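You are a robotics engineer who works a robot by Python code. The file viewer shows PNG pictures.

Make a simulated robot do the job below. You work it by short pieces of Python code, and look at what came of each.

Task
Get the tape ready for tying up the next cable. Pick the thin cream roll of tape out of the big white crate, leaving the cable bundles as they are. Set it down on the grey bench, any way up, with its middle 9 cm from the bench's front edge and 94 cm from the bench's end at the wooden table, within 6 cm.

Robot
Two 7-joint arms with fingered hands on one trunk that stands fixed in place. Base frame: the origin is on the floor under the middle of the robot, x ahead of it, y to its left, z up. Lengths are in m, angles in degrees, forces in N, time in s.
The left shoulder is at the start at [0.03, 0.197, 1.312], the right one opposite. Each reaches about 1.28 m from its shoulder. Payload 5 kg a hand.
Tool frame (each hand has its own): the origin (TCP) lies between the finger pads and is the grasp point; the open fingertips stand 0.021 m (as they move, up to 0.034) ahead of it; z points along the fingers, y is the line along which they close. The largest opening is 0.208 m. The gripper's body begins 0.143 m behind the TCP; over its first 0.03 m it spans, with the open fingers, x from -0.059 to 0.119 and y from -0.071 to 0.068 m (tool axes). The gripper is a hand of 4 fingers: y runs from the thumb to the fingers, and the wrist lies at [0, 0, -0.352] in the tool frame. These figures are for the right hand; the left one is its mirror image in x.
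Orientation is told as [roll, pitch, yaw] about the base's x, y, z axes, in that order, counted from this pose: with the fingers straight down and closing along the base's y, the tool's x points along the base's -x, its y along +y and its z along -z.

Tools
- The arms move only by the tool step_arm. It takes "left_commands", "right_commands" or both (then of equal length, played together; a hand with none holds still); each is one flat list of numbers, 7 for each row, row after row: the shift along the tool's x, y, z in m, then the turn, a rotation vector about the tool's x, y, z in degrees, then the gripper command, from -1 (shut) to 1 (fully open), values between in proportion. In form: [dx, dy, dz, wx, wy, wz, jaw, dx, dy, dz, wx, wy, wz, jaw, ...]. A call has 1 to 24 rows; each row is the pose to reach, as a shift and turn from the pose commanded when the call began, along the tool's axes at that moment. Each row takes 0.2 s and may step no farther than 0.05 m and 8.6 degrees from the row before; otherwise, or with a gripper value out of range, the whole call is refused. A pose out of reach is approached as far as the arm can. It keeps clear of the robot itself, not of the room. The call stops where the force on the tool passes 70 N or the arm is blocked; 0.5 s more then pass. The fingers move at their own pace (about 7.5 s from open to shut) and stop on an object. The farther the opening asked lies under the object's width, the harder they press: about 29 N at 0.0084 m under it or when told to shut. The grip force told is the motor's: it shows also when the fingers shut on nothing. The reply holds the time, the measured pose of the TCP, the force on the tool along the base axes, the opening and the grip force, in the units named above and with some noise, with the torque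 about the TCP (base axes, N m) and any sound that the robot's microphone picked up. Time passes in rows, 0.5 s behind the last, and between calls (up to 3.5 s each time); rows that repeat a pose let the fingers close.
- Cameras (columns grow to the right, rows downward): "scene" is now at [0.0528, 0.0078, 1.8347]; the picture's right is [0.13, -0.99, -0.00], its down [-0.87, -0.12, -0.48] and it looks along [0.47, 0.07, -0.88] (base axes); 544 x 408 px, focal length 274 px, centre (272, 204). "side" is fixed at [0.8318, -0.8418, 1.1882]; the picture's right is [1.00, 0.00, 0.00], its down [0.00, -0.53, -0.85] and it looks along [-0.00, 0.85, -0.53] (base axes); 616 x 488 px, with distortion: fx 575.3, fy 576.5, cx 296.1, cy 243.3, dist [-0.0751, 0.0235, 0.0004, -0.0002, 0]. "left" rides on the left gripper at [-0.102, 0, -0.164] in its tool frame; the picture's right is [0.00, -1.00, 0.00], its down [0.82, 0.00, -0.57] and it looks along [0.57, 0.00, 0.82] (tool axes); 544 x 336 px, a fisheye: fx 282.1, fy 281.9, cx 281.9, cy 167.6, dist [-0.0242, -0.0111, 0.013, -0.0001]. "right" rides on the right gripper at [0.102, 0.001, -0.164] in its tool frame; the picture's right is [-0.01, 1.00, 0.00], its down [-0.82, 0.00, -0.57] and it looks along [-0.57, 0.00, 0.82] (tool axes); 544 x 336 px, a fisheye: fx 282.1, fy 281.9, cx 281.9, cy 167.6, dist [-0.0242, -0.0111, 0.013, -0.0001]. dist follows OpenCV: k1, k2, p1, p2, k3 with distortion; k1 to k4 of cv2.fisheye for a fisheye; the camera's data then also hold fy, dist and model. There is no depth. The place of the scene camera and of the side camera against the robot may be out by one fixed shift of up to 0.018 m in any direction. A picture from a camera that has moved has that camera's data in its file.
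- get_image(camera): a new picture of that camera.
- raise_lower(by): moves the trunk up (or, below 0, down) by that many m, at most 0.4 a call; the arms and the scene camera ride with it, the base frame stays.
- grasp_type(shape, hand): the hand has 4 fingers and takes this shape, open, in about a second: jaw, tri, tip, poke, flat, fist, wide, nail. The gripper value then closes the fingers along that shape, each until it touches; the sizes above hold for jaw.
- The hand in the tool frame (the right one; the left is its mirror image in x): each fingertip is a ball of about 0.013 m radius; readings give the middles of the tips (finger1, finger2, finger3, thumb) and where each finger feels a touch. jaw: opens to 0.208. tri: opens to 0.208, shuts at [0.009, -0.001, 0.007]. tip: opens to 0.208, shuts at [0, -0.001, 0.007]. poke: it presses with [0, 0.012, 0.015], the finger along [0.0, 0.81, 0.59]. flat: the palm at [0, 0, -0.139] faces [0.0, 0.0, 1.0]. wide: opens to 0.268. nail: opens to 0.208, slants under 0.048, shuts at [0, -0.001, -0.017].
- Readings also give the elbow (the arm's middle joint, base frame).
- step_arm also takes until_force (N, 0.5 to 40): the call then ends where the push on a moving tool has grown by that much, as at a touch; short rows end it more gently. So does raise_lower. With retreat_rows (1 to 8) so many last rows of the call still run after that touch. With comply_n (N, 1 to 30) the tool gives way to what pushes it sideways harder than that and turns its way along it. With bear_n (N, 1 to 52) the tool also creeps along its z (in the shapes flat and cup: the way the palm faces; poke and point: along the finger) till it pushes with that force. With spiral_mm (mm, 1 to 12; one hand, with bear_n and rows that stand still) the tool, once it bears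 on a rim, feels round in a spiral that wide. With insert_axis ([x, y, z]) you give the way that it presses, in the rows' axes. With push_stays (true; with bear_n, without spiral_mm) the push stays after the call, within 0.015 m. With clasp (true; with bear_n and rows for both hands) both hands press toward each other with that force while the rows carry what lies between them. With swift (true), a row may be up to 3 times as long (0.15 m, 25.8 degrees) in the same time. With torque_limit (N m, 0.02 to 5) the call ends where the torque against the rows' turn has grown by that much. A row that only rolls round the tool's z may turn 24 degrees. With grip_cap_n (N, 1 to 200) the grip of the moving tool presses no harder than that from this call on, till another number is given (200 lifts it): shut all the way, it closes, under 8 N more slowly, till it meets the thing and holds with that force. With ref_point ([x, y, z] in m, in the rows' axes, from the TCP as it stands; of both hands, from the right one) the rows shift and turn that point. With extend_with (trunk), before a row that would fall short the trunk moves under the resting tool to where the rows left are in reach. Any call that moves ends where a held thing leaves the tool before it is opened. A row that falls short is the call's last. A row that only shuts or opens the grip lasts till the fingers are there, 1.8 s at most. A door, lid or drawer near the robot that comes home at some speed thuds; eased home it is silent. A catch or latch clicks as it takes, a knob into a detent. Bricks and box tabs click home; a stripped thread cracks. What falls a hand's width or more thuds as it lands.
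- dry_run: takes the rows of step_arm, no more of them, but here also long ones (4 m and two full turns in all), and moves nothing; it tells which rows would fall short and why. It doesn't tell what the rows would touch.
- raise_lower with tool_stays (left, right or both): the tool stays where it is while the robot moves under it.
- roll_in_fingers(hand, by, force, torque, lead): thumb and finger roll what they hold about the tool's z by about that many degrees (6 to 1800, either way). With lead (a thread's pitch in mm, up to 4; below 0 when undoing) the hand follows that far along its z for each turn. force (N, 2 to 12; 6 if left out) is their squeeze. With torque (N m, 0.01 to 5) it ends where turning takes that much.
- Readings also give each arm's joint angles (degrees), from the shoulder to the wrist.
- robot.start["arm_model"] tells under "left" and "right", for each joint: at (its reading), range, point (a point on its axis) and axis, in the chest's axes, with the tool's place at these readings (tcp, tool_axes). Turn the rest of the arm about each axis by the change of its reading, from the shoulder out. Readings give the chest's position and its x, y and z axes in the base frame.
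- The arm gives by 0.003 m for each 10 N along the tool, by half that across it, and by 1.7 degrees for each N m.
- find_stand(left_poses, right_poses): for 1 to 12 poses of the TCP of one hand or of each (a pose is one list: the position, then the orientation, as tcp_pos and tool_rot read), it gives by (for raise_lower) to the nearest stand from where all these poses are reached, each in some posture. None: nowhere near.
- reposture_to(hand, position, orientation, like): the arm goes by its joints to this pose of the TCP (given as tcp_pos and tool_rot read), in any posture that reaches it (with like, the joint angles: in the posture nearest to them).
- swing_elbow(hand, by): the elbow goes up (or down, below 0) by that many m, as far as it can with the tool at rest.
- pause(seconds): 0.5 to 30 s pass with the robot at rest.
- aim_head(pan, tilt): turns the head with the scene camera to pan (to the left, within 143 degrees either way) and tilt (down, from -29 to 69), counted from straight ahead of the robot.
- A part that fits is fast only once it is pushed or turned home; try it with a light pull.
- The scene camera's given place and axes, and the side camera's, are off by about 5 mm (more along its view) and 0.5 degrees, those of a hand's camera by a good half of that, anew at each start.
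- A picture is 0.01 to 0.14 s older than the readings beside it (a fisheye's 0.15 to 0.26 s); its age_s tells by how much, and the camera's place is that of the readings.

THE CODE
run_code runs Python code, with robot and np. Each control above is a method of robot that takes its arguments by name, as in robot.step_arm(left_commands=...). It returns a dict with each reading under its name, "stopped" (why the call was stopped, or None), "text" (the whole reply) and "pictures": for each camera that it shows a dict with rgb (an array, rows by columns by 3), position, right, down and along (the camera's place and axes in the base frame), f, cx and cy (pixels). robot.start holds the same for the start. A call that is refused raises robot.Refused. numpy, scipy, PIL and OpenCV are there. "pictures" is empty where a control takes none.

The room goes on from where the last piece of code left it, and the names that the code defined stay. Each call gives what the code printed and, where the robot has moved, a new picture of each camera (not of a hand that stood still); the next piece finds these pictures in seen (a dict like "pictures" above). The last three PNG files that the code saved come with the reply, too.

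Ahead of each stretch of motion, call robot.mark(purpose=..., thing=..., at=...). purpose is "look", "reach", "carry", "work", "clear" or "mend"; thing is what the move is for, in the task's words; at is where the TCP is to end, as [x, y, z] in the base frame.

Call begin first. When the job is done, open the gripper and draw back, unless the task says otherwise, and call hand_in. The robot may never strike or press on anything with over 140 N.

Request:
begin()

```text
The code runs in /workdir/runs/start0.
time_s: 0.0
left_tcp_pos: [0.6482, 0.0672, 0.845]
left_tool_rot: [0.0, 0.1, 0.0]
left_wrist_force: [0.1, 0.3, 0.6]
left_wrist_torque: [0.01, 0.01, 0.0]
left_width: 0.2079
left_gripper_force: 0.1
left_shape: jaw
left_fingertips: [[-0.0366, 0.1169, 0.0083], [0.0002, 0.1169, 0.0082], [0.0363, 0.1168, 0.0078], [0.0002, -0.12, 0.0057]]
left_joint angles: [-23.4, 56.5, -20.3, 103.6, -6.7, 25.6, 107.4]
left_elbow: [0.4257, 0.1314, 1.5778]
right_tcp_pos: [0.6076, -0.3966, 0.8679]
right_tool_rot: [0.1, 0.1, 0.0]
right_wrist_force: [-0.2, -0.6, -0.1]
right_wrist_torque: [-0.03, 0.01, -0.04]
right_width: 0.2082
right_gripper_force: 0.0
right_shape: jaw
right_fingertips: [[0.0374, 0.1164, 0.009], [0.0005, 0.1165, 0.0093], [-0.0372, 0.1155, 0.0087], [-0.0001, -0.1199, 0.0063]]
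right_joint angles: [14.4, 40.4, -8.1, 108.1, -30.0, 27.8, -84.0]
right_elbow: [0.359, -0.4009, 1.5984]
trunk travel left (down, up): [-0.165, 0.325]
chest position: [0.0053, -0.0007, 1.31]
chest axes: [[1.0, -0.0002, -0.0042], [0.0002, 1.0, 0.0013], [0.0042, -0.0013, 1.0]]
head pan, tilt: [7.7, 61.1]
at 0 s; pictures: scene, right, left, side
```

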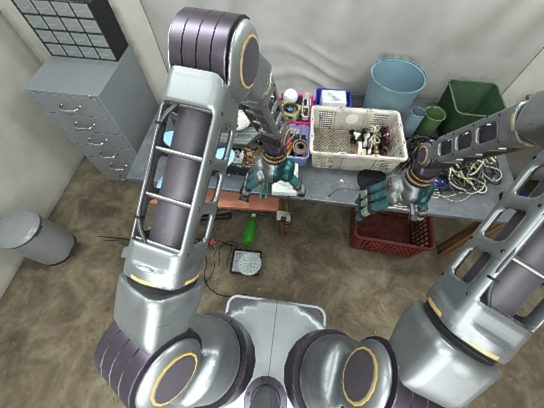

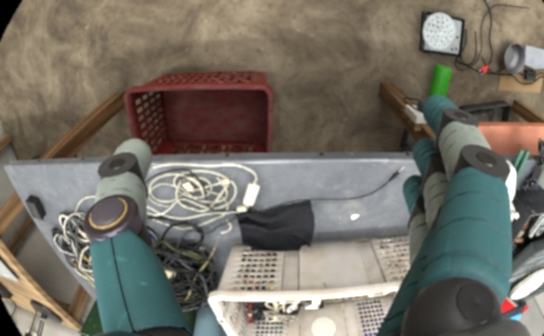

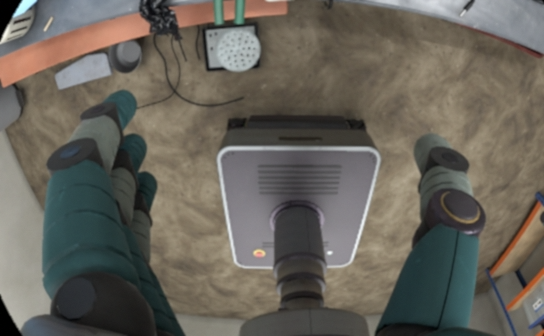

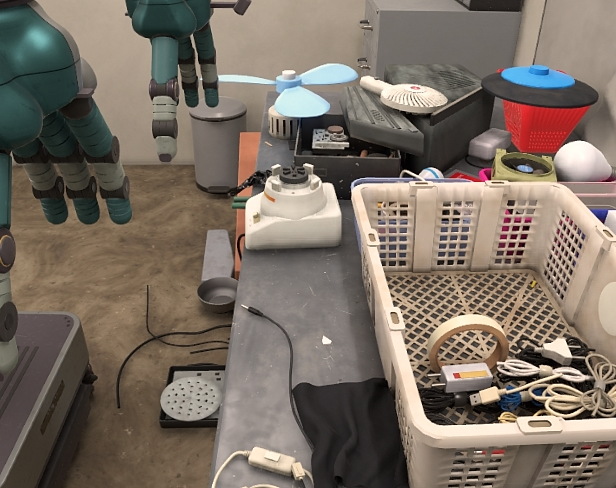

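```python
from PIL import Image
import cv2
S=robot.start
print(S.keys())
for k,p in S['pictures'].items():
    print(k,{a:(b if a!='rgb' else b.shape) for a,b in p.items()})
def crop(p,box,s,name):
    im=Image.fromarray(p['rgb'] if isinstance(p,dict) else p).crop(box); im=im.resize((int(im.width*s),int(im.height*s)),Image.LANCZOS); im.save(name)
crop(S['pictures']['side'],(340,170,616,488),4,'a.png')
crop(S['pictures']['scene'],(272,60,544,270),5,'b.png')
crop(S['pictures']['right'],(0,0,544,336),2.5,'c.png')
print(S['arm_model'])
```

```text
dict_keys(['stopped', 'text', 'time_s', 'left_tcp_pos', 'left_tool_rot', 'left_wrist_force', 'left_wrist_torque', 'left_width', 'left_gripper_force', 'left_shape', 'left_fingertips', 'left_joint angles', 'left_elbow', 'right_tcp_pos', 'right_tool_rot', 'right_wrist_force', 'right_wrist_torque', 'right_width', 'right_gripper_force', 'right_shape', 'right_fingertips', 'right_joint angles', 'right_elbow', 'trunk travel left (down, up)', 'chest position', 'chest axes', 'head pan, tilt', 'pictures', 'arm_model'])
scene {'position': array([0.0528, 0.0078, 1.8347]), 'right': array([ 0.134 , -0.991 , -0.0018]), 'down': array([-0.8699, -0.1167, -0.4792]), 'along': array([ 0.4747,  0.0658, -0.8777]), 'f': 273.7, 'cx': 272.0, 'cy': 204.0, 'age_s': 0.092, 'rgb': (408, 544, 3)}
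right {'position': array([ 0.5037, -0.3952,  1.0332]), 'right': array([0.0046, 1.    , 0.0022]), 'down': array([ 0.8214, -0.005 ,  0.5704]), 'along': array([ 0.5704, -0.0009, -0.8214]), 'f': 282.1, 'cx': 281.9, 'cy': 167.6, 'fy': 281.9, 'dist': array([-0.0242, -0.0111,  0.013 , -0.0001]), 'model': 'fisheye', 'age_s': 0.23, 'rgb': (336, 544, 3)}
left {'position': array([0.7504, 0.0659, 1.0108]), 'right': array([ 4.4e-03, -1.0e+00, -3.0e-04]), 'down': array([-0.8206, -0.0038,  0.5715]), 'along': array([-0.5715, -0.0023, -0.8206]), 'f': 282.1, 'cx': 281.9, 'cy': 167.6, 'fy': 281.9, 'dist': array([-0.0242, -0.0111,  0.013 , -0.0001]), 'model': 'fisheye', 'age_s': 0.26, 'rgb': (336, 544, 3)}
side {'position': array([ 0.8318, -0.8418,  1.1882]), 'right': array([1.    , 0.0038, 0.    ]), 'down': array([ 0.002 , -0.5312, -0.8472]), 'along': array([-0.0033,  0.8472, -0.5312]), 'f': 575.3, 'cx': 296.1, 'cy': 243.3, 'fy': 576.5, 'dist': array([-0.0751,  0.0235,  0.0004, -0.0002,  0.    ]), 'model': 'radial', 'age_s': 0.08, 'rgb': (488, 616, 3)}
{'left': {'at': [-23.41, 56.46, -20.26, 103.65, -6.69, 25.61, 107.41], 'range': [[-129.0, 129.0], [-84.0, 118.0], [-147.0, 147.0], [2.0, 147.0], [-164.0, 164.0], [-115.0, 115.0], [-172.0, 172.0]], 'point': [[0.0252, 0.1373, -0.1656], [0.0245, 0.1986, 0.0016], [0.1339, 0.1812, 0.0928], [0.4157, 0.1337, 0.2726], [0.5131, 0.1085, 0.1645], [0.639, 0.0691, -0.1053], [0.6395, 0.069, -0.1753]], 'axis': [[-0.004, 0.3441, 0.9389], [0.3986, 0.8616, -0.3141], [-0.7623, 0.1208, -0.6359], [0.1974, 0.979, -0.0506], [-0.4192, 0.1309, 0.8984], [0.2993, 0.9542, 0.0006], [-0.0076, 0.0017, 1.0]], 'slides': [False, False, False, False, False, False, False], 'tcp': [0.6417, 0.0685, -0.4575], 'tool_axes': [[-1.0, 0.0002, -0.0076], [0.0002, 1.0, -0.0017], [0.0076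, -0.0017, -1.0]]}, 'right': {'at': [14.37, 40.35, -8.06, 108.07, -30.01, 27.83, -84.03], 'range': [[-129.0, 129.0], [-84.0, 118.0], [-147.0, 147.0], [2.0, 147.0], [-164.0, 164.0], [-115.0, 115.0], [-172.0, 172.0]], 'point': [[0.0252, -0.1344, -0.1652], [0.0245, -0.1952, 0.0021], [0.1141, -0.2542, 0.0974], [0.3533, -0.3957, 0.2891], [0.4548, -0.407, 0.1823], [0.5962, -0.3928, -0.0822], [0.5967, -0.3929, -0.1522]], 'axis': [[0.004, 0.3417, -0.9398], [0.2468, 0.9104, 0.3321], [0.6245, -0.4114, 0.6639], [0.3483, 0.9075, 0.2348], [0.4709, 0.0471, -0.8809], [-0.1038, 0.9946, -0.0023], [0.0074, -0.0015, -1.0]], 'slides': [False, False, False, False, False, False, False], 'tcp': [0.5988, -0.3934, -0.4344], 'tool_axes': [[-1.0, 0.0003, -0.0074], [0.0003, 1.0, -0.0015], [0.0074, -0.0015, -1.0]]}}
at 0 s; pictures: a.png, b.png, c.png
```

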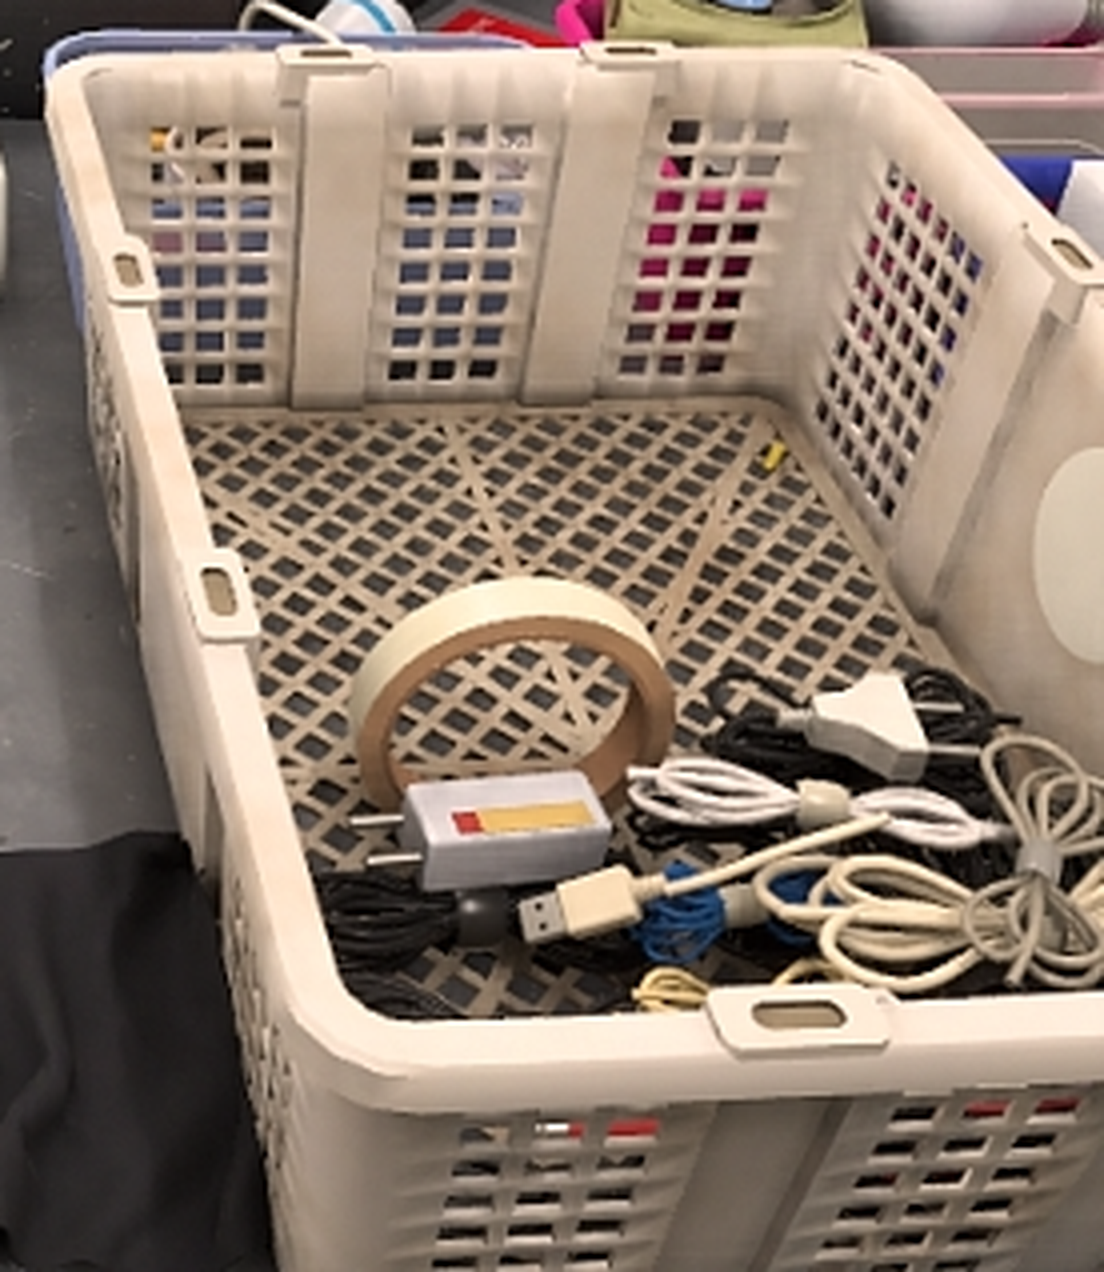

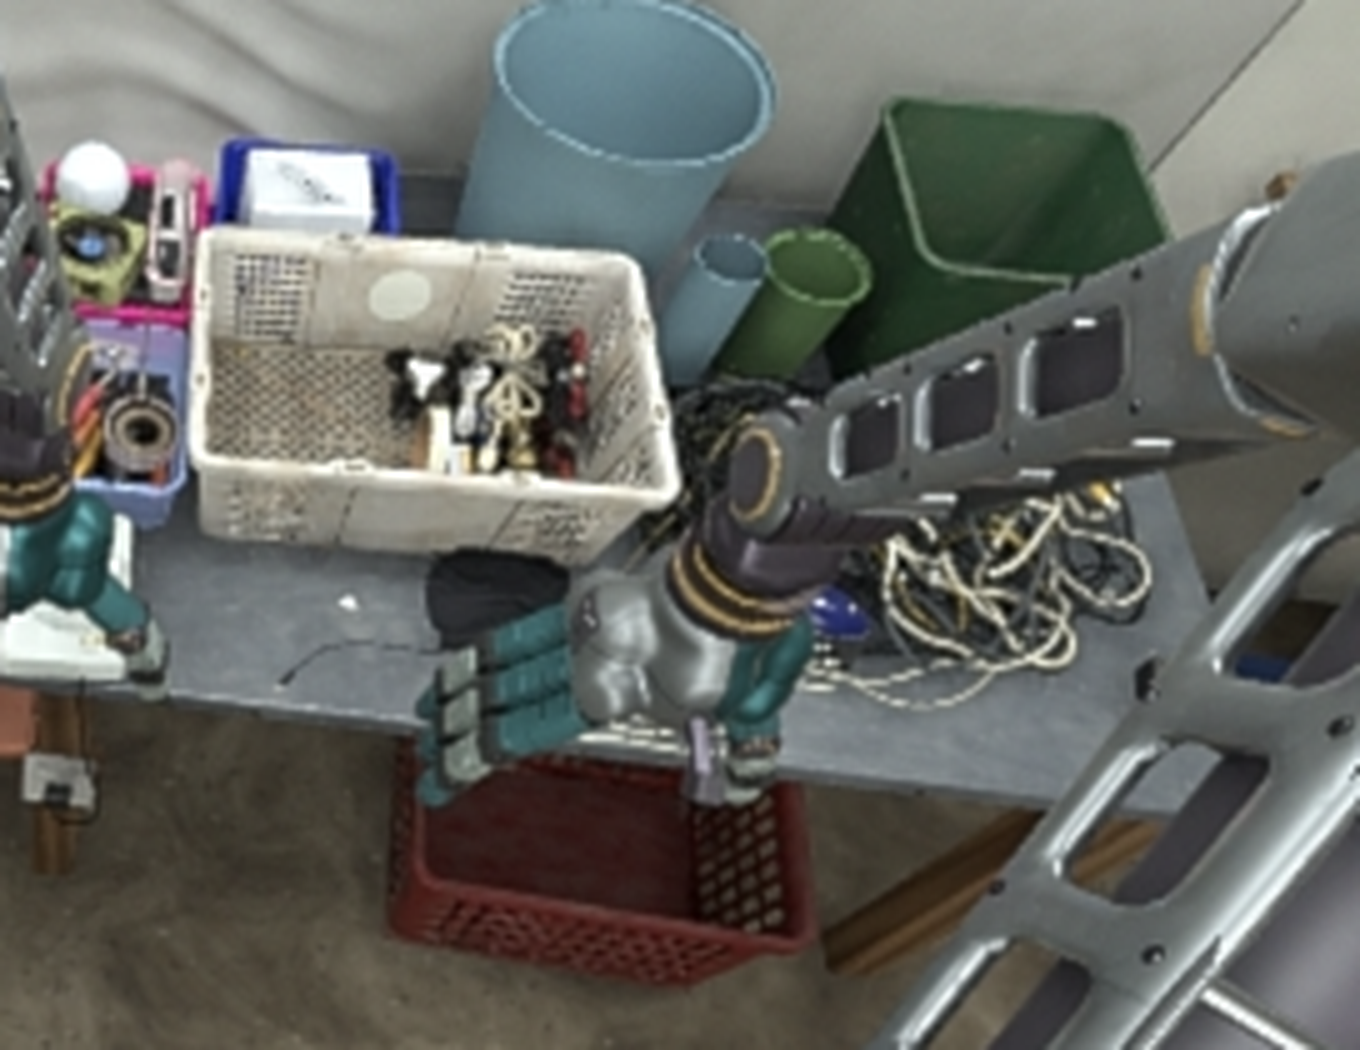

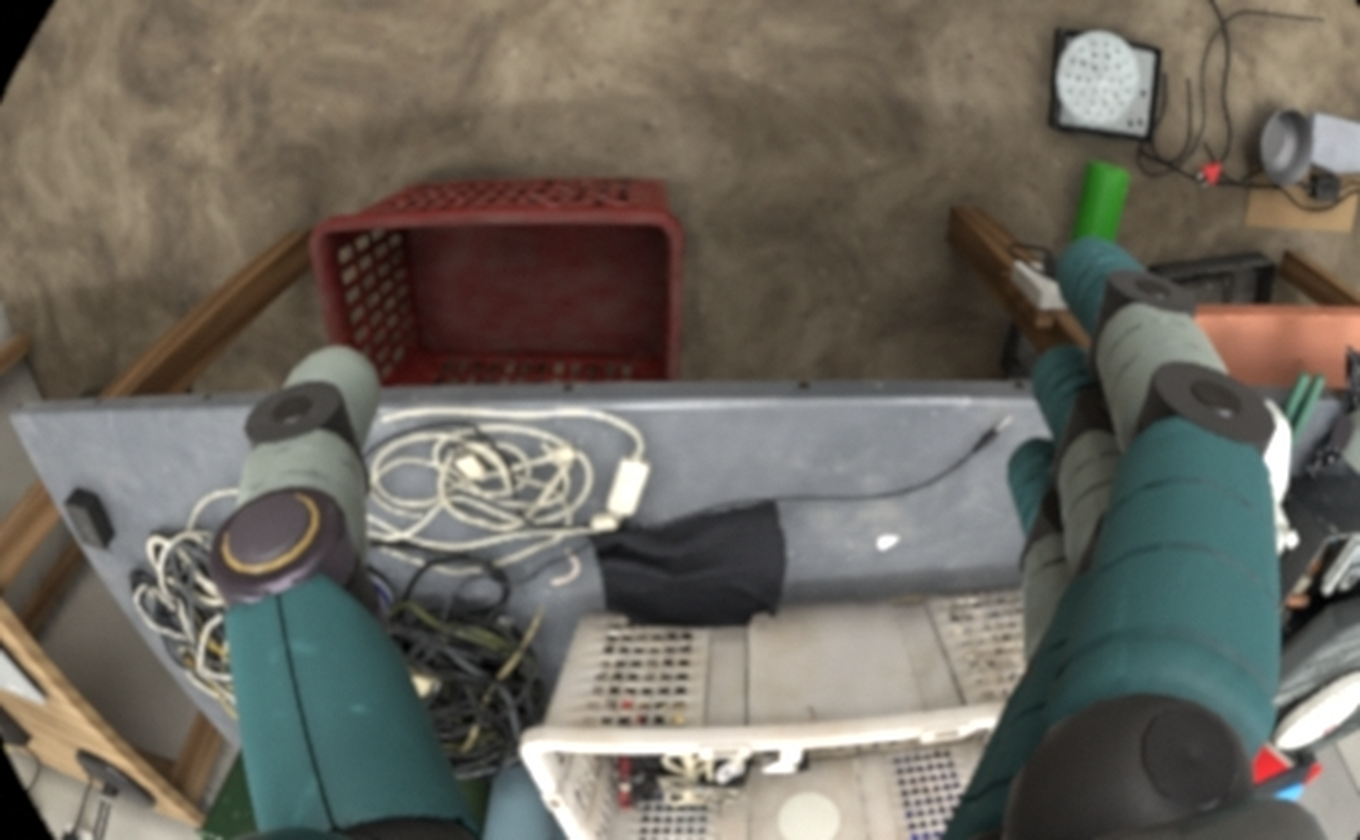

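```python
P0=S['pictures']
def ray(p,u,v):
    K=np.array([[p['f'],0,p['cx']],[0,p.get('fy',p['f']),p['cy']],[0,0,1.]])
    pt=np.array([[[u,v]]],float)
    m=p.get('model')
    if m=='fisheye': q=cv2.fisheye.undistortPoints(pt,K,np.array(p['dist']).reshape(4,1))[0,0]
    elif m: q=cv2.undistortPoints(pt,K,np.array(p['dist']))[0,0]
    else: q=np.array([(u-p['cx'])/p['f'],(v-p['cy'])/p['f']])
    d=p['right']*q[0]+p['down']*q[1]+p['along']
    return np.array(p['position']),d/np.linalg.norm(d)
def proj(p,X):
    X=np.atleast_2d(np.array(X,float))-p['position']
    c=np.stack([X@p['right'],X@p['down'],X@p['along']],1)
    K=np.array([[p['f'],0,p['cx']],[0,p.get('fy',p['f']),p['cy']],[0,0,1.]])
    m=p.get('model')
    if m=='fisheye': return cv2.fisheye.projectPoints(c[None],np.zeros(3),np.zeros(3),K,np.array(p['dist']).reshape(4,1))[0][0]
    return cv2.projectPoints(c,np.zeros(3),np.zeros(3),K,np.array(p['dist']) if m else None)[0][:,0]
def tri(*obs):
    A=np.zeros((3,3));b=np.zeros(3);R=[]
    for p,u,v in obs:
        o,d=ray(p,u,v);M=np.eye(3)-np.outer(d,d);A+=M;b+=M@o;R.append((o,M))
    X=np.linalg.solve(A,b)
    return X.round(4),[round(float(np.linalg.norm(M@(X-o))),4) for o,M in R]
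def onz(p,u,v,z):
    o,d=ray(p,u,v);return (o+d*(z-o[2])/d[2]).round(4)
sc,sd,rt=P0['scene'],P0['side'],P0['right']
print('white fleck',tri((sc,272+348/5-.5,60+602/5-.5),(sd,326,340),(rt,887/2.5-.5,542/2.5-.5)))
print('white fleck',tri((sd,326,340),(rt,887/2.5-.5,542/2.5-.5)))
print('white fleck',tri((sc,272+348/5-.5,60+602/5-.5),(sd,326,340)))
print('jack tip',tri((sd,242,306),(rt,1010/2.5-.5,418/2.5-.5)))
crop(sd,(200,170,420,488),4,'a.png')
crop(sc,(290,90,420,220),9,'b.png')
crop(sd,(405,295,545,425),8,'c.png')
```

```text
white fleck (array([ 0.8757, -0.2468,  0.6575]), [0.0094, 0.0055, 0.011])
white fleck (array([ 0.8688, -0.2604,  0.6698]), [0.0015, 0.0015])
white fleck (array([ 0.8738, -0.2388,  0.6556]), [0.0038, 0.0038])
jack tip (array([ 0.7517, -0.1942,  0.6759]), [0.0005, 0.0005])
at 0 s; pictures: a.png, b.png, c.png
```

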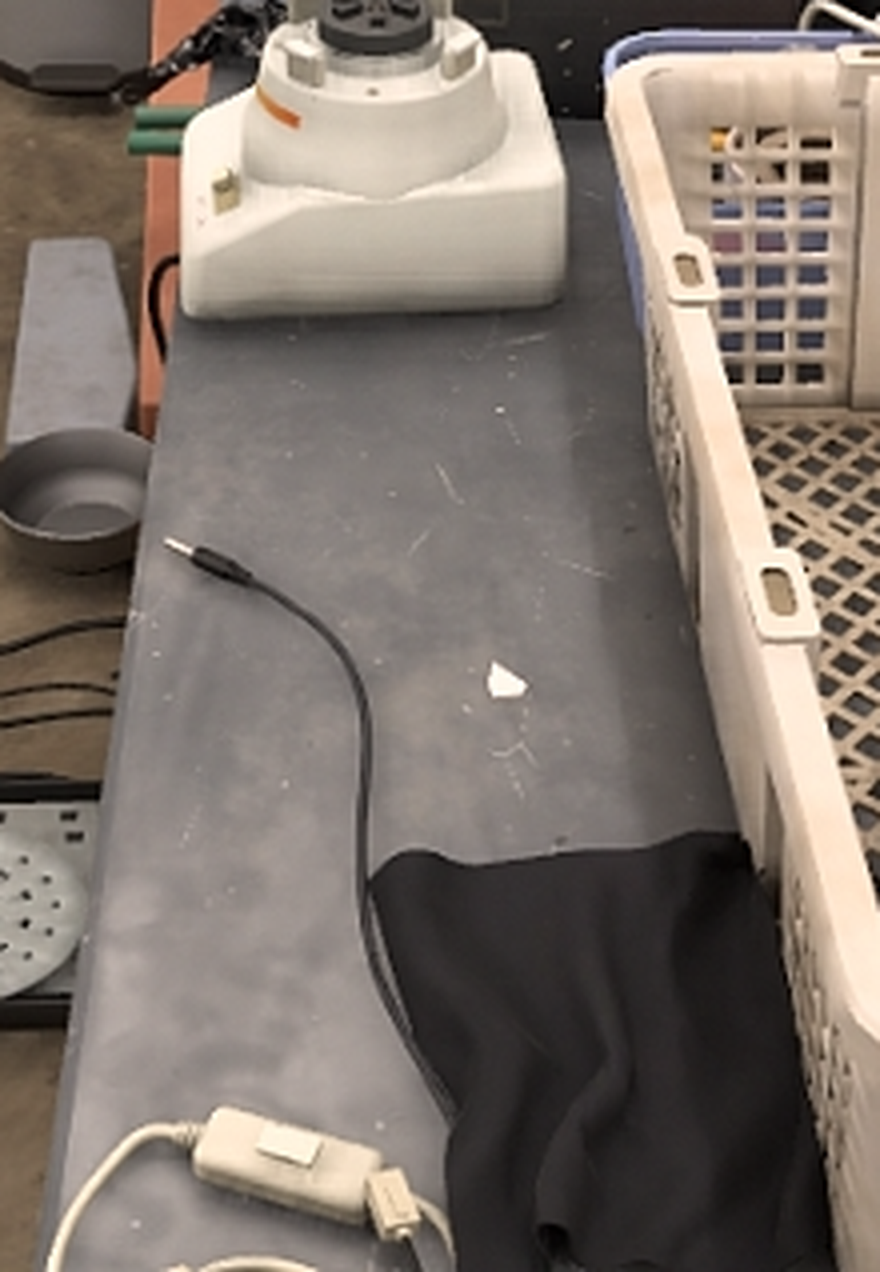

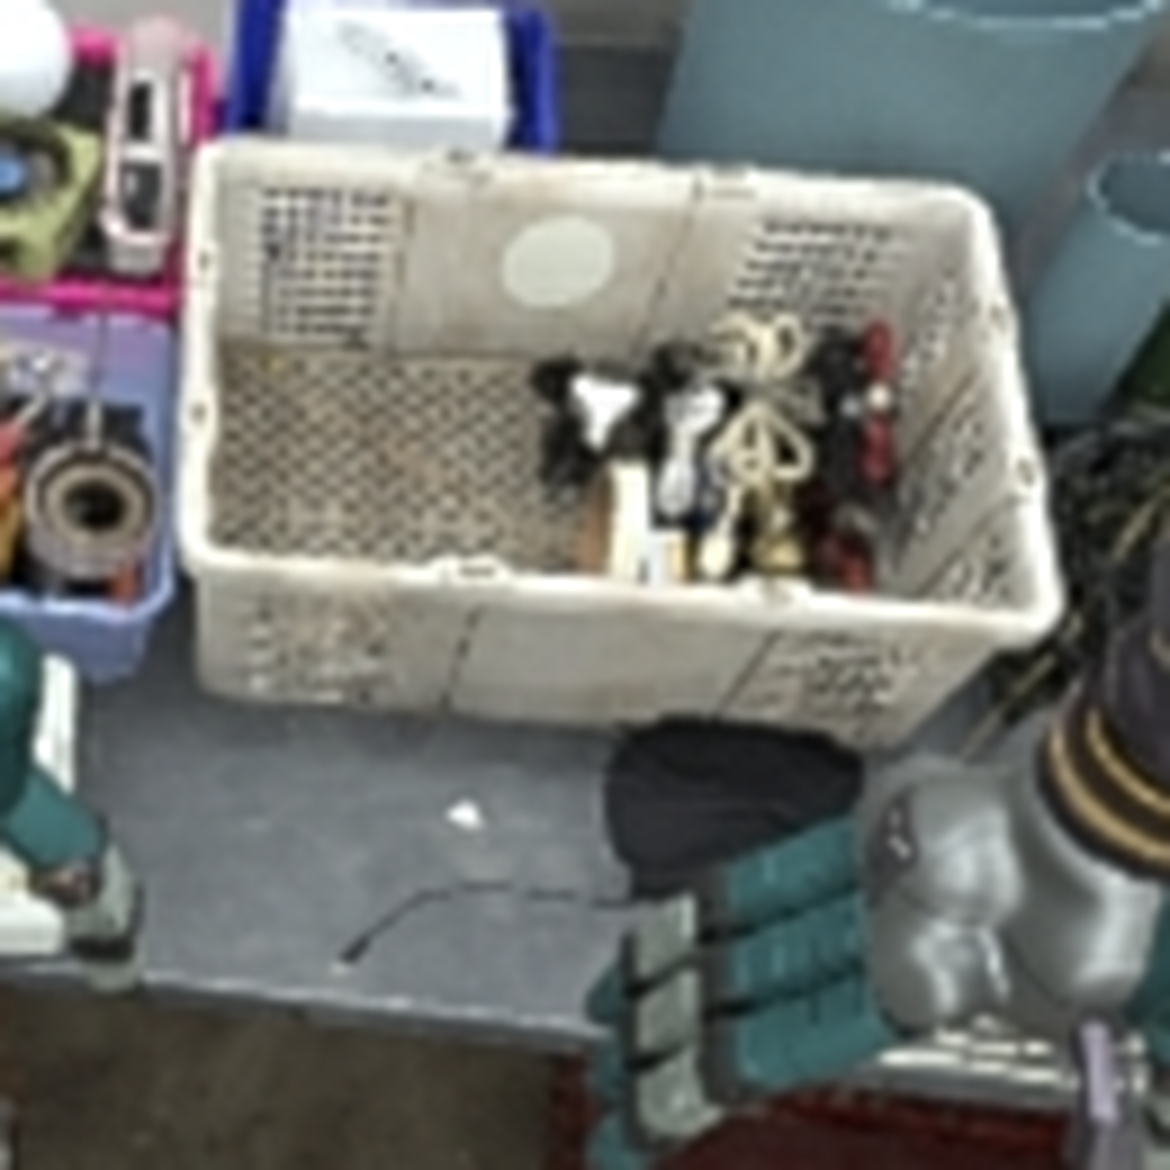

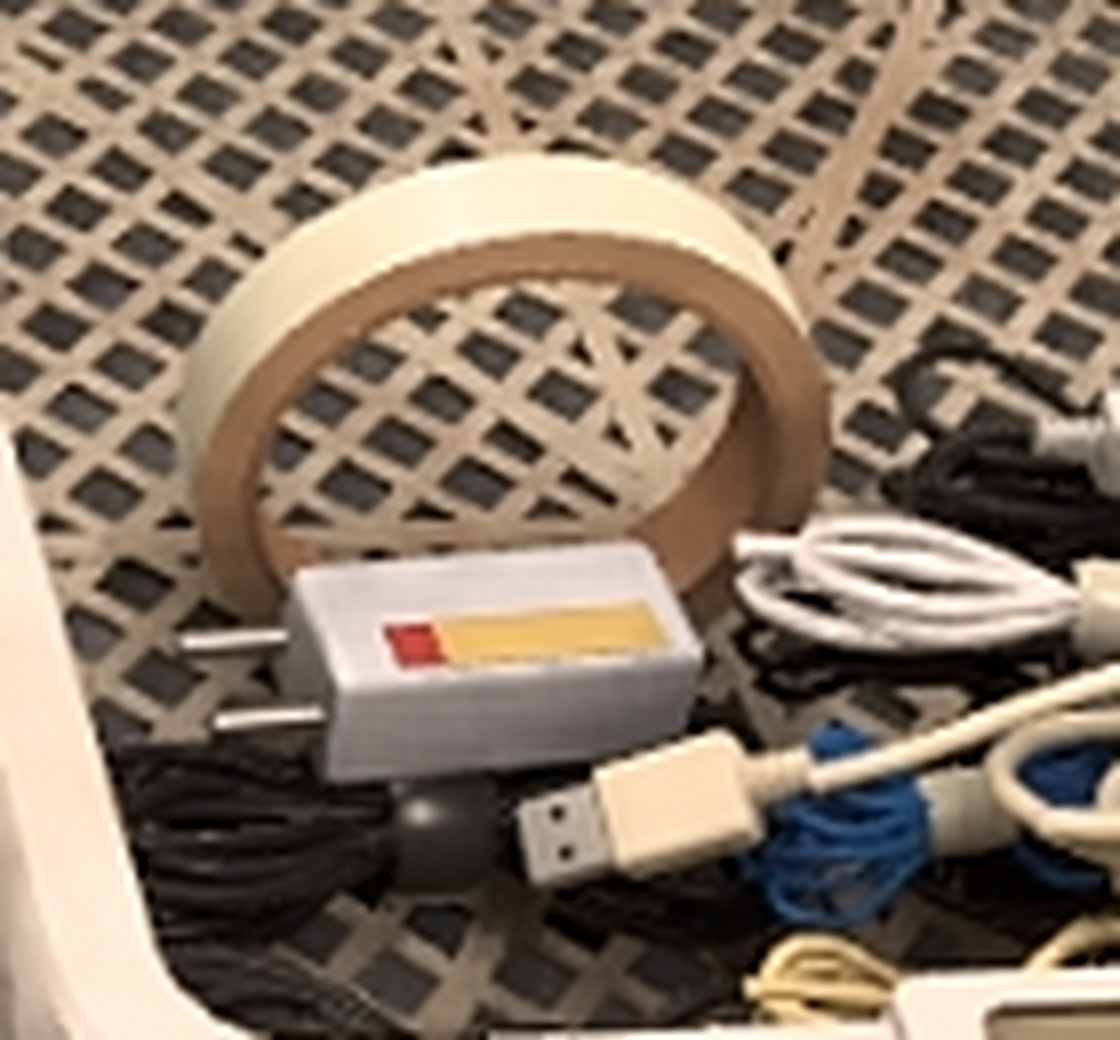

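```python
from scipy.spatial.transform import Rotation as Rot
from PIL import ImageDraw
R0=np.diag([-1.,1,-1])
def Rof(rpy): return Rot.from_euler('xyz',rpy,degrees=True).as_matrix()@R0
def rpyof(R): return Rot.from_matrix(R@R0).as_euler('xyz',degrees=True)
def tips(r,h): return np.array(r[h+'_tcp_pos'])+np.array(r[h+'_fingertips'])@Rof(r[h+'_tool_rot']).T
def over(p,box,s,name,pts=(),lines=(),balls=()):
    im=Image.fromarray(p['rgb']).crop(box); im=im.resize((int(im.width*s),int(im.height*s)),Image.LANCZOS);d=ImageDraw.Draw(im)
    T=lambda X:(proj(p,X)+.5-np.array(box[:2]))*s
    for X in pts:
        u,v=T(X)[0];d.ellipse((u-3,v-3,u+3,v+3),fill='red')
    for L in lines:
        d.line([tuple(a) for a in T(L)],fill=(0,255,0),width=1)
    for X,r in balls:
        u,v=T(X)[0];rr=r*p['f']/np.linalg.norm(X-p['position'])*s;d.ellipse((u-rr,v-rr,u+rr,v+rr),outline='red')
    im.save(name)
B=[(x,.013) for h in('left','right') for x in tips(S,h)]
over(sd,(0,0,260,400),3.5,'a.png',balls=B)
over(sc,(225,140,445,240),7,'b.png',balls=B)
over(rt,(0,70,544,336),3,'c.png',balls=B)
print([proj(sd,b[0]) for b in B])
```

```text
[array([[218.58009152, 109.0420006 ]]), array([[198.72510905, 109.03515666]]), array([[179.27117116, 108.91131398]]), array([[174.93576371, 160.12249282]]), array([[ 69.50915843, 225.75123411]]), array([[101.21902526, 225.9835676 ]]), array([[133.5047177 , 226.03547112]]), array([[ 16.77767979, 373.48659049]])]
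at 0 s; pictures: a.png, b.png, c.png
```

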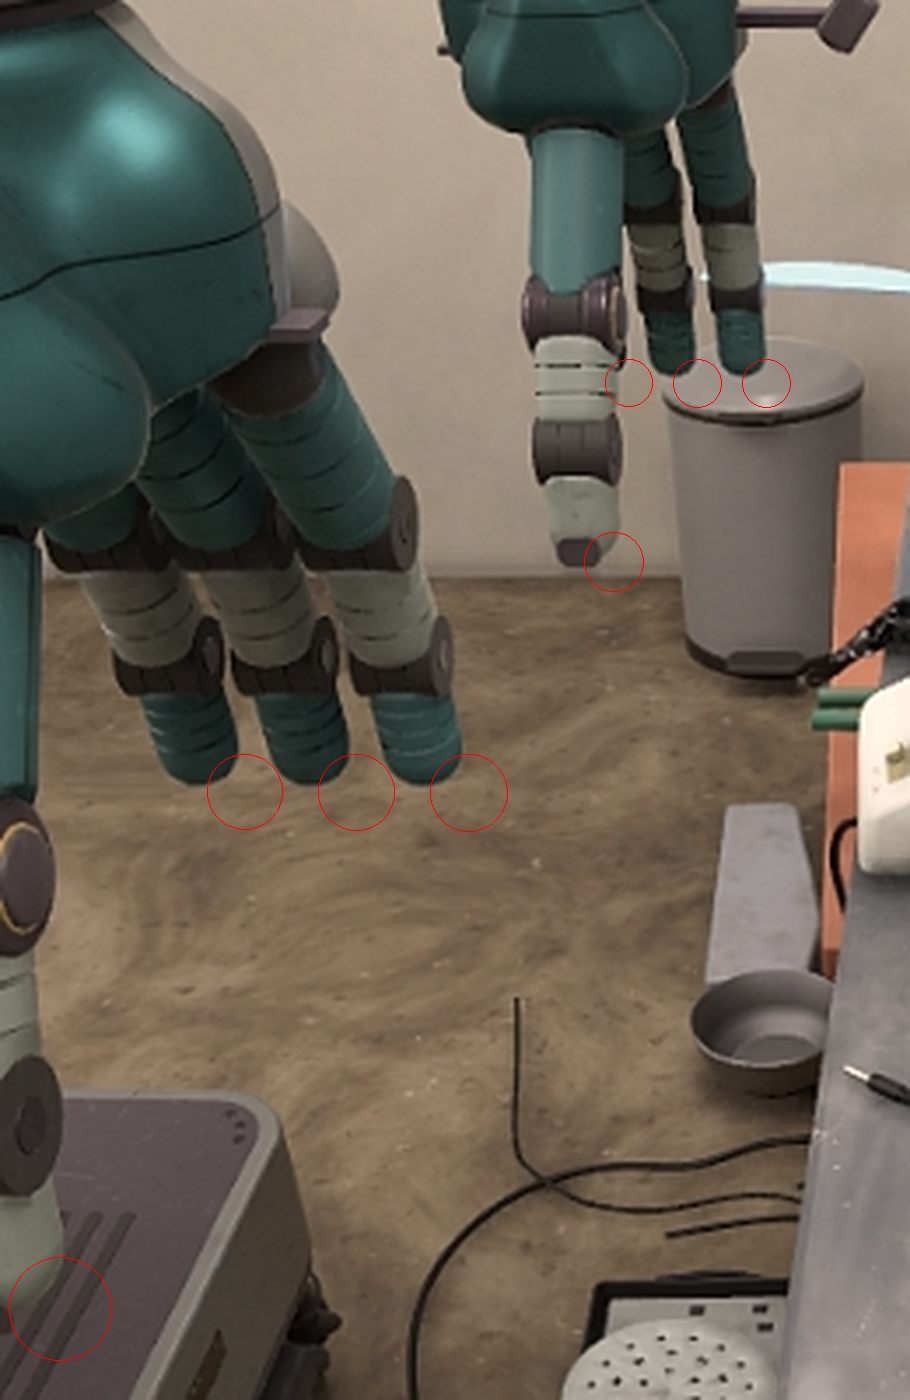

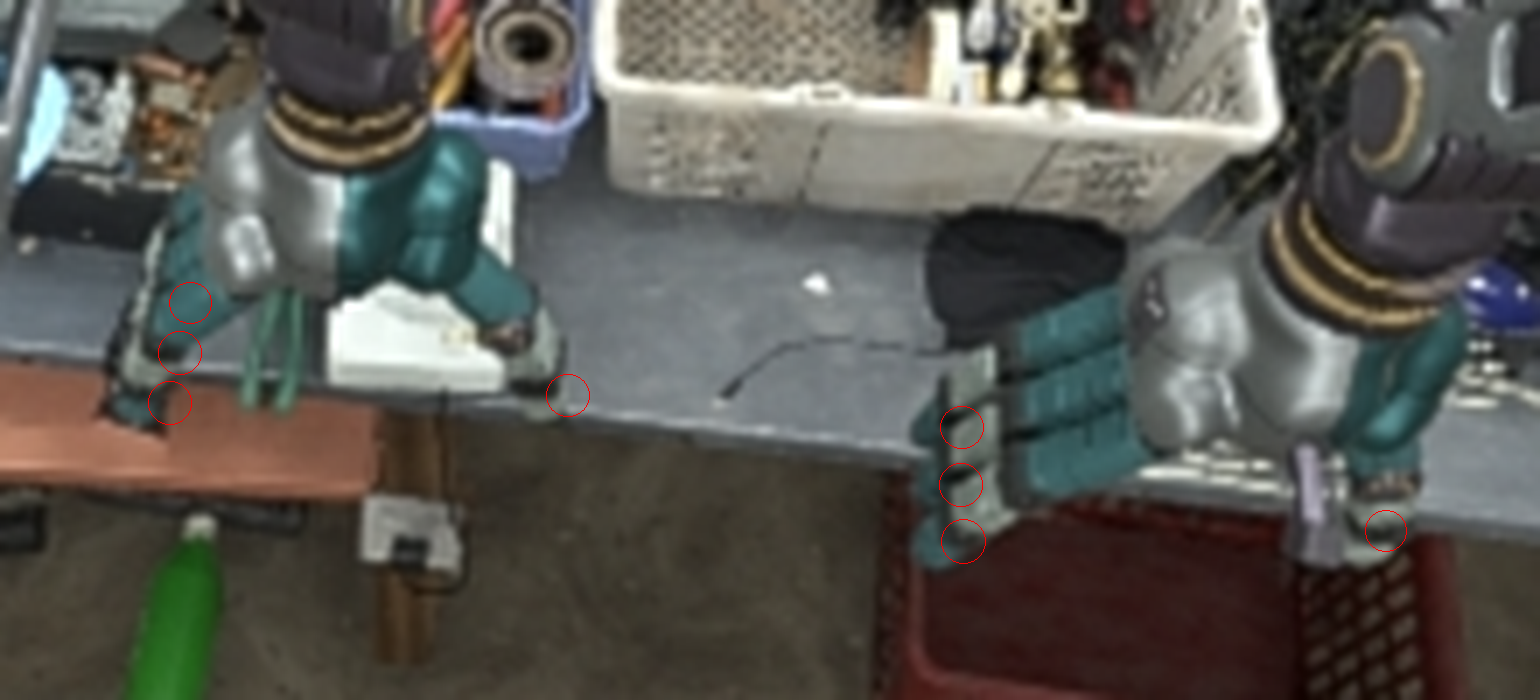

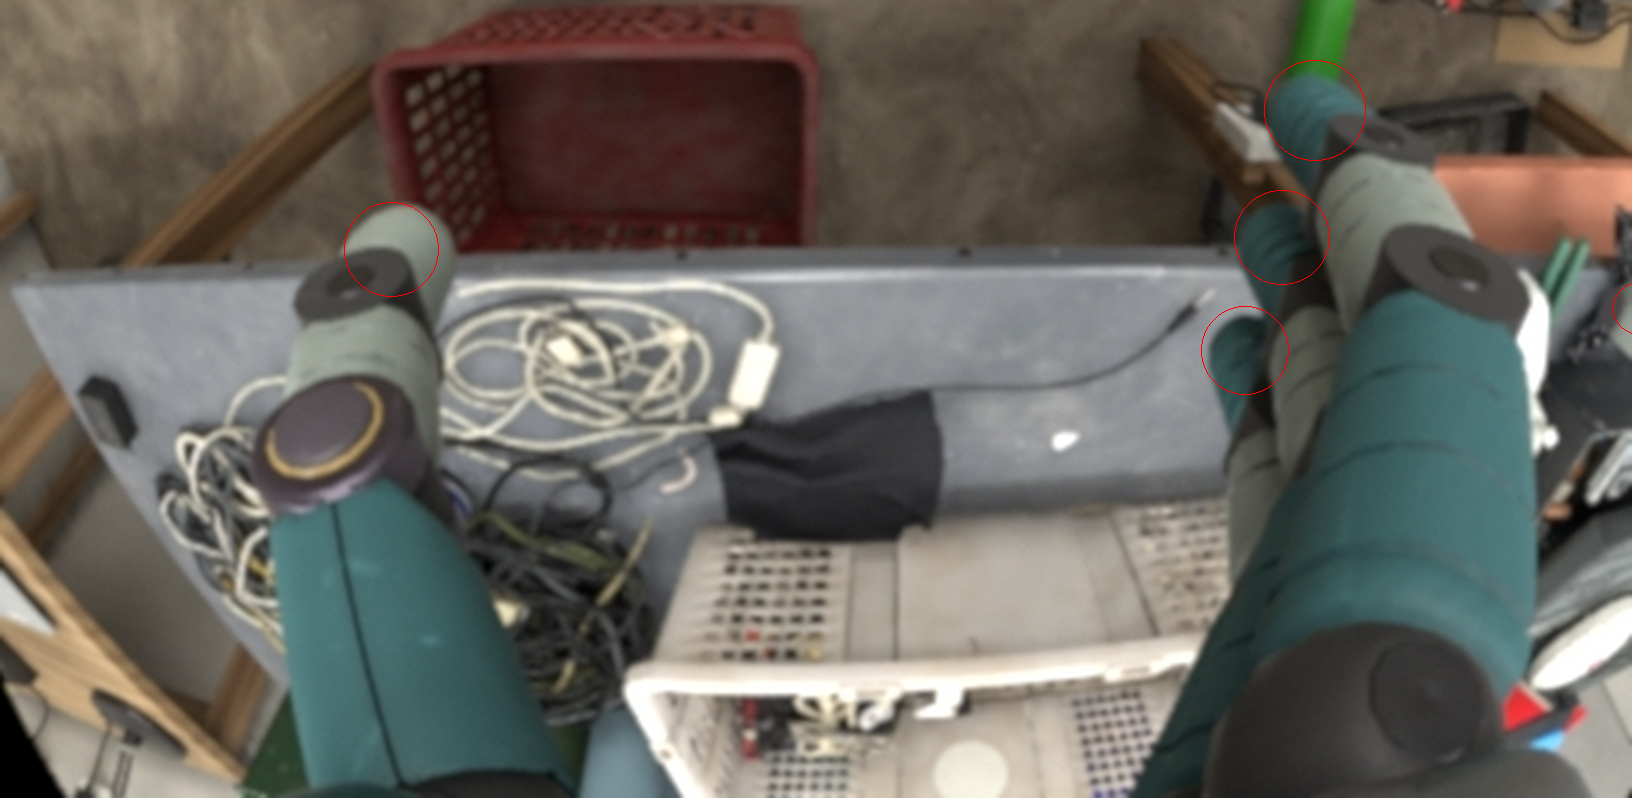

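```python
from scipy.optimize import least_squares
def uv(o,s,a,b): return (o[0]+a/s-.5,o[1]+b/s-.5)
TL,TR=tips(S,'left'),tips(S,'right')
known=[('side',TL[0],uv((0,0),3.5,741,351),1.2),('side',TL[1],uv((0,0),3.5,672,351),1.2),('side',TL[3],uv((0,0),3.5,582,537),2),
('side',TR[0],uv((0,0),3.5,197,747),1.5),('side',TR[1],uv((0,0),3.5,309,747),1.5),('side',TR[2],uv((0,0),3.5,422,747),1.5),
('scene',TL[2],uv((225,140),7,135,405),1),('scene',TL[3],uv((225,140),7,537,398),1),('scene',TR[0],uv((225,140),7,935,545),.8),('scene',TR[1],uv((225,140),7,933,487),.8),('scene',TR[2],uv((225,140),7,935,428),.8),
('right',TR[0],uv((0,70),3,1315,123),3),('right',TR[1],uv((0,70),3,1285,246),3),('right',TR[2],uv((0,70),3,1251,360),3),('right',TR[3],uv((0,70),3,407,252),3)]
shared={
'fleck':{'side':uv((200,170),4,505,682),'scene':uv((290,90),9,465,815),'right':uv((0,70),3,1064,440)},
'jack':{'side':uv((200,170),4,196,555),'scene':uv((290,90),9,344,962),'right':uv((0,70),3,1196,306)},
'slotF2':{'side':uv((200,170),4,779,590),'scene':uv((290,90),9,773,590),'right':uv((0,70),3,858,672)},
'slotF1':{'side':uv((200,170),4,689,270),'scene':uv((290,90),9,475,570),'right':uv((0,70),3,1150,657)},
'sticker':{'scene':uv((290,90),9,558,262),'right':uv((0,70),3,971,772)},
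'disc':{'side':(191,398),'scene':(249.5,263),'right':uv((0,0),2.5,1097,75)},
'plug':{'side':uv((340,170),4,875,715),'scene':uv((290,90),9,603,405)},
'slotL1':{'side':uv((340,170),4,326,54),'scene':uv((290,90),9,198,411)},
'slotL2':{'side':uv((340,170),4,626,49),'scene':uv((290,90),9,205,260)},
'slotR1':{'side':uv((340,170),4,797,1014),'scene':uv((290,90),9,1025,472)},
'slotB1':{'side':uv((340,170),4,1073,254),'scene':uv((290,90),9,458,157)},
'yellow':{'side':uv((340,170),4,774,456),'scene':uv((290,90),9,275,365)},
'switch':{'side':uv((200,170),4,290,1150),'right':uv((0,70),3,754,374)},
'clothc':{'side':uv((200,170),4,370,882),'right':uv((0,70),3,931,391)},
}
cams=['side','scene','right']
def adj(p,x):
    q=dict(p);R=Rot.from_rotvec(x[3:6]).as_matrix();q['position']=p['position']+x[:3]
    for k in('right','down','along'):q[k]=R@p[k]
    return q
names=list(shared)
X0=np.concatenate([np.zeros(18)]+[tri(*[(P0[c],*u) for c,u in shared[n].items()])[0] for n in names])
def res(x):
    C={c:adj(P0[c],x[6*i:6*i+6]) for i,c in enumerate(cams)};r=[]
    for c,X,u,s in known:r+=list((proj(C[c],X)[0]-u)/s)
    for j,n in enumerate(names):
        for c,u in shared[n].items(): r+=list((proj(C[c],x[18+3*j:21+3*j])[0]-u)/(.5 if c=='scene' else 1))
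    r+=list(x[0:3]/.012)+list(x[3:6]/.007)+list(x[6:9]/.012)+list(x[9:12]/.007)+list(x[12:15]/.003)+list(x[15:18]/.005)
    return np.array(r)
o=least_squares(res,X0,loss='soft_l1',x_scale=.01);xb=o.x
print(xb[:18].reshape(3,6).round(4));print(res(xb).round(1))
for j,n in enumerate(names):print(n,xb[18+3*j:21+3*j].round(4))
SD,SC,RT=[adj(P0[c],xb[6*i:6*i+6]) for i,c in enumerate(cams)]
zb=xb[20]
print('corner',onz(RT,*uv((0,70),3,14,290),zb),onz(RT,*uv((0,70),3,130,510),zb),onz(RT,*uv((0,70),3,250,650),zb))
print('end scene',onz(SC,*uv((272,60),5,1168,480),zb),onz(SC,*uv((272,60),5,1212,600),zb))
print('front',[onz(RT,*uv((0,70),3,*a),zb) for a in[(200,282),(600,271),(1000,268)]],[onz(SD,*uv((200,170),4,*a),zb) for a in[(165,370),(130,640),(60,1150)]])
print('blender',[onz(SD,*uv((200,170),4,*a),zb) for a in[(190,318),(560,305)]])
print('cable',[onz(SD,*uv((200,170),4,*a),zb) for a in[(165,540),(255,582),(330,640),(365,720)]])
```

```text
[[ 0.0149 -0.0023 -0.0141 -0.0022  0.0013  0.0014]
 [ 0.0088 -0.0115 -0.0077 -0.0066  0.0018  0.0001]
 [-0.0031 -0.0021  0.0008  0.0001 -0.0022 -0.001 ]]
[-0.1  0.2 -0.3  0.2 -0.3 -1.7  0.2 -0.   0.   0.1  0.1  0.1  0.2 -0.5
  0.2 -0.4 -0.  -0.2  0.1 -0.1 -0.1  0.2  0.3 -0.5 -0.1 -0.3 -0.4 -0.6
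 -0.5  0.4  0.1 -0.2  0.2 -0.4 -0.1 -0.7  0.3 -0.3  0.3 -0.2 -0.1 -0.8
 -0.1  0.6  0.5  0.6  3.9  5.6 -0.1 -0.1 -4.3  0.6 -1.4  0.6 -0.   0.
 -0.   0.  -0.3  0.4  0.1  0.2  0.7  0.9 -0.2  0.2 -0.  -0.8  0.1 -0.1
  0.   0.2  0.1 -0.1 -0.   0.2 -0.   0.  -0.  -0.1  0.1 -0.1 -0.   0.2
 -0.   0.  -0.  -0.1 -0.   0.   0.   0.   0.2 -0.2 -0.3 -0.4  1.2 -0.2
 -1.2 -0.3  0.2  0.2  0.7 -1.  -0.6 -0.9  0.3  0.  -1.  -0.7  0.3  0.
 -0.4 -0.2]
fleck [ 0.8832 -0.2573  0.6509]
jack [ 0.7744 -0.1922  0.6533]
slotF2 [ 0.9445 -0.3862  0.7959]
slotF1 [ 0.9393 -0.2196  0.7906]
sticker [ 1.2366 -0.2891  0.7341]
disc [0.5629 0.2073 0.0306]
plug [ 1.1639 -0.3256  0.6965]
slotL1 [ 1.0279 -0.0756  0.7962]
slotL2 [ 1.1416 -0.072   0.7972]
slotR1 [ 1.047  -0.5245  0.7964]
slotB1 [ 1.2484 -0.215   0.7946]
yellow [ 1.209  -0.1315  0.6526]
switch [ 0.8184 -0.4524  0.6592]
clothc [ 0.8387 -0.3481  0.651 ]
corner [ 0.758  -1.1296  0.6509] [ 1.0406 -1.1576  0.6509] [ 1.2949 -1.1333  0.6509]
end scene [ 1.1649 -1.1383  0.6509] [ 1.0078 -1.1414  0.6509]
front [array([ 0.7541, -0.8502,  0.6509]), array([ 0.751 , -0.5358,  0.6509]), array([ 0.751 , -0.3142,  0.6509])] [array([ 0.752 , -0.0706,  0.6509]), array([ 0.7542, -0.2368,  0.6509]), array([ 0.7556, -0.4466,  0.6509])]
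blender [array([ 0.7592, -0.0317,  0.6509]), array([ 0.9153, -0.0211,  0.6509])]
cable [array([ 0.7616, -0.1813,  0.6509]), array([ 0.7958, -0.2052,  0.6509]), array([ 0.8234, -0.2364,  0.6509]), array([ 0.836 , -0.2765,  0.6509])]
at 0 s; pictures: none, as the robot has not moved
```

```python
U=lambda L:[uv((405,295),8,*a) for a in L]
no=U([(200,500),(240,410),(330,320),(440,260),(570,232),(690,248),(770,300),(820,370),(832,430),(815,505),(210,580),(710,625)])
ni=U([(250,520),(275,430),(350,345),(450,295),(570,275),(680,295),(750,350),(778,430),(765,500),(265,580)])
fo=U([(180,420),(205,330),(290,240),(400,180),(530,152),(650,170),(740,225)])
fi=U([(740,370),(720,440),(680,495),(630,530),(320,545),(270,515)])
def axis_of(a,b): return np.array([np.sin(a)*np.cos(b),np.cos(a)*np.cos(b),np.sin(b)])
def circ(c,n,r,N=720):
    e=np.cross(n,[0.01,0.02,1.] if abs(n[2])<.9 else [1,0,0]);e/=np.linalg.norm(e);f=np.cross(n,e);t=np.linspace(0,2*np.pi,N)[:,None]
    return c+r*(np.cos(t)*e+np.sin(t)*f)
def dcurve(p,C,pts):
    q=proj(p,C);a=q[:-1];d=q[1:]-a;out=[]
    for u in pts:
        t=np.clip(((u-a)*d).sum(1)/(d*d).sum(1),0,1);e=u-(a+t[:,None]*d);i=np.argmin((e*e).sum(1))
        out.append(np.linalg.norm(e[i])*np.sign(d[i,0]*e[i,1]-d[i,1]*e[i,0]))
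    return out
def rings(x):
    c=x[:3];n=axis_of(*x[3:5]);R,r,w=x[5:8]
    return [circ(c-n*w/2,n,R),circ(c-n*w/2,n,r),circ(c+n*w/2,n,R),circ(c+n*w/2,n,r)]
def rr(x):
    G=rings(x);r=[]
    for g,p in zip(G,[no,ni,fo,fi]): r+=dcurve(SD,g,np.array(p))
    r+=list(np.array(dcurve(SC,G[2],np.array([uv((290,90),9,*a) for a in[(580,555),(592,495),(611,570),(614,500)]])))*1.5)
    r+=list(np.array(dcurve(SC,G[0],np.array([uv((290,90),9,*a) for a in[(647,490),(645,520)]])))*1.5)
    r.append((min(G[0][:,2].min(),G[2][:,2].min())-.654)/.003)
    return r
o=least_squares(rr,[1.05,-.34,.70,-.1,0,.048,.04,.018],x_scale=[.01]*3+[.1]*2+[.01]*3);xr=o.x;print(xr.round(4),np.degrees(xr[3:5]),np.round(o.fun,1))
over(SD,(405,295,545,425),8,'a.png',lines=rings(xr))
over(SC,(330,115,400,175),14,'b.png',lines=rings(xr))
over(RT,(230,280,350,336),9,'c.png',lines=rings(xr))
print('charger far right corner',tri((SD,*uv((405,295),8,640,542)),(SC,*uv((290,90),9,650,530))),tri((SD,*uv((405,295),8,698,650)),(SC,*uv((290,90),9,685,532))))
print('usb',tri((SD,*uv((405,295),8,675,800)),(SC,*uv((290,90),9,718,553))))
print('white bundle end',tri((SD,*uv((405,295),8,740,575)),(SC,*uv((290,90),9,675,512))))
```

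```text
[ 1.0475e+00 -3.3460e-01  7.0480e-01  5.0000e-04 -1.2700e-02  4.6100e-02
  3.8900e-02  1.9600e-02] [ 0.03151186 -0.73034877] [-0.6  0.7  1.   0.3 -0.7 -1.1 -0.3 -0.1 -0.1  0.2 -1.   0.7 -0.4  0.1
 -0.   0.  -0.3 -0.6 -0.2  0.4  0.6 -0.9  0.   0.2  0.8  0.7  0.1  0.
  0.   0.4 -0.1 -0.5 -0.1  1.1  0.4  1.6  1.5 -1.3 -2.2 -1.4 -2.6  1.5]
charger far right corner (array([ 1.0649, -0.3512,  0.6989]), [0.0003, 0.0003]) (array([ 1.0678, -0.372 ,  0.6975]), [0.0005, 0.0005])
usb (array([ 1.0605, -0.3932,  0.6901]), [0.0, 0.0])
white bundle end (array([ 1.0751, -0.3642,  0.7049]), [0.0001, 0.0001])
at 0 s; pictures: a.png, b.png, c.png
```

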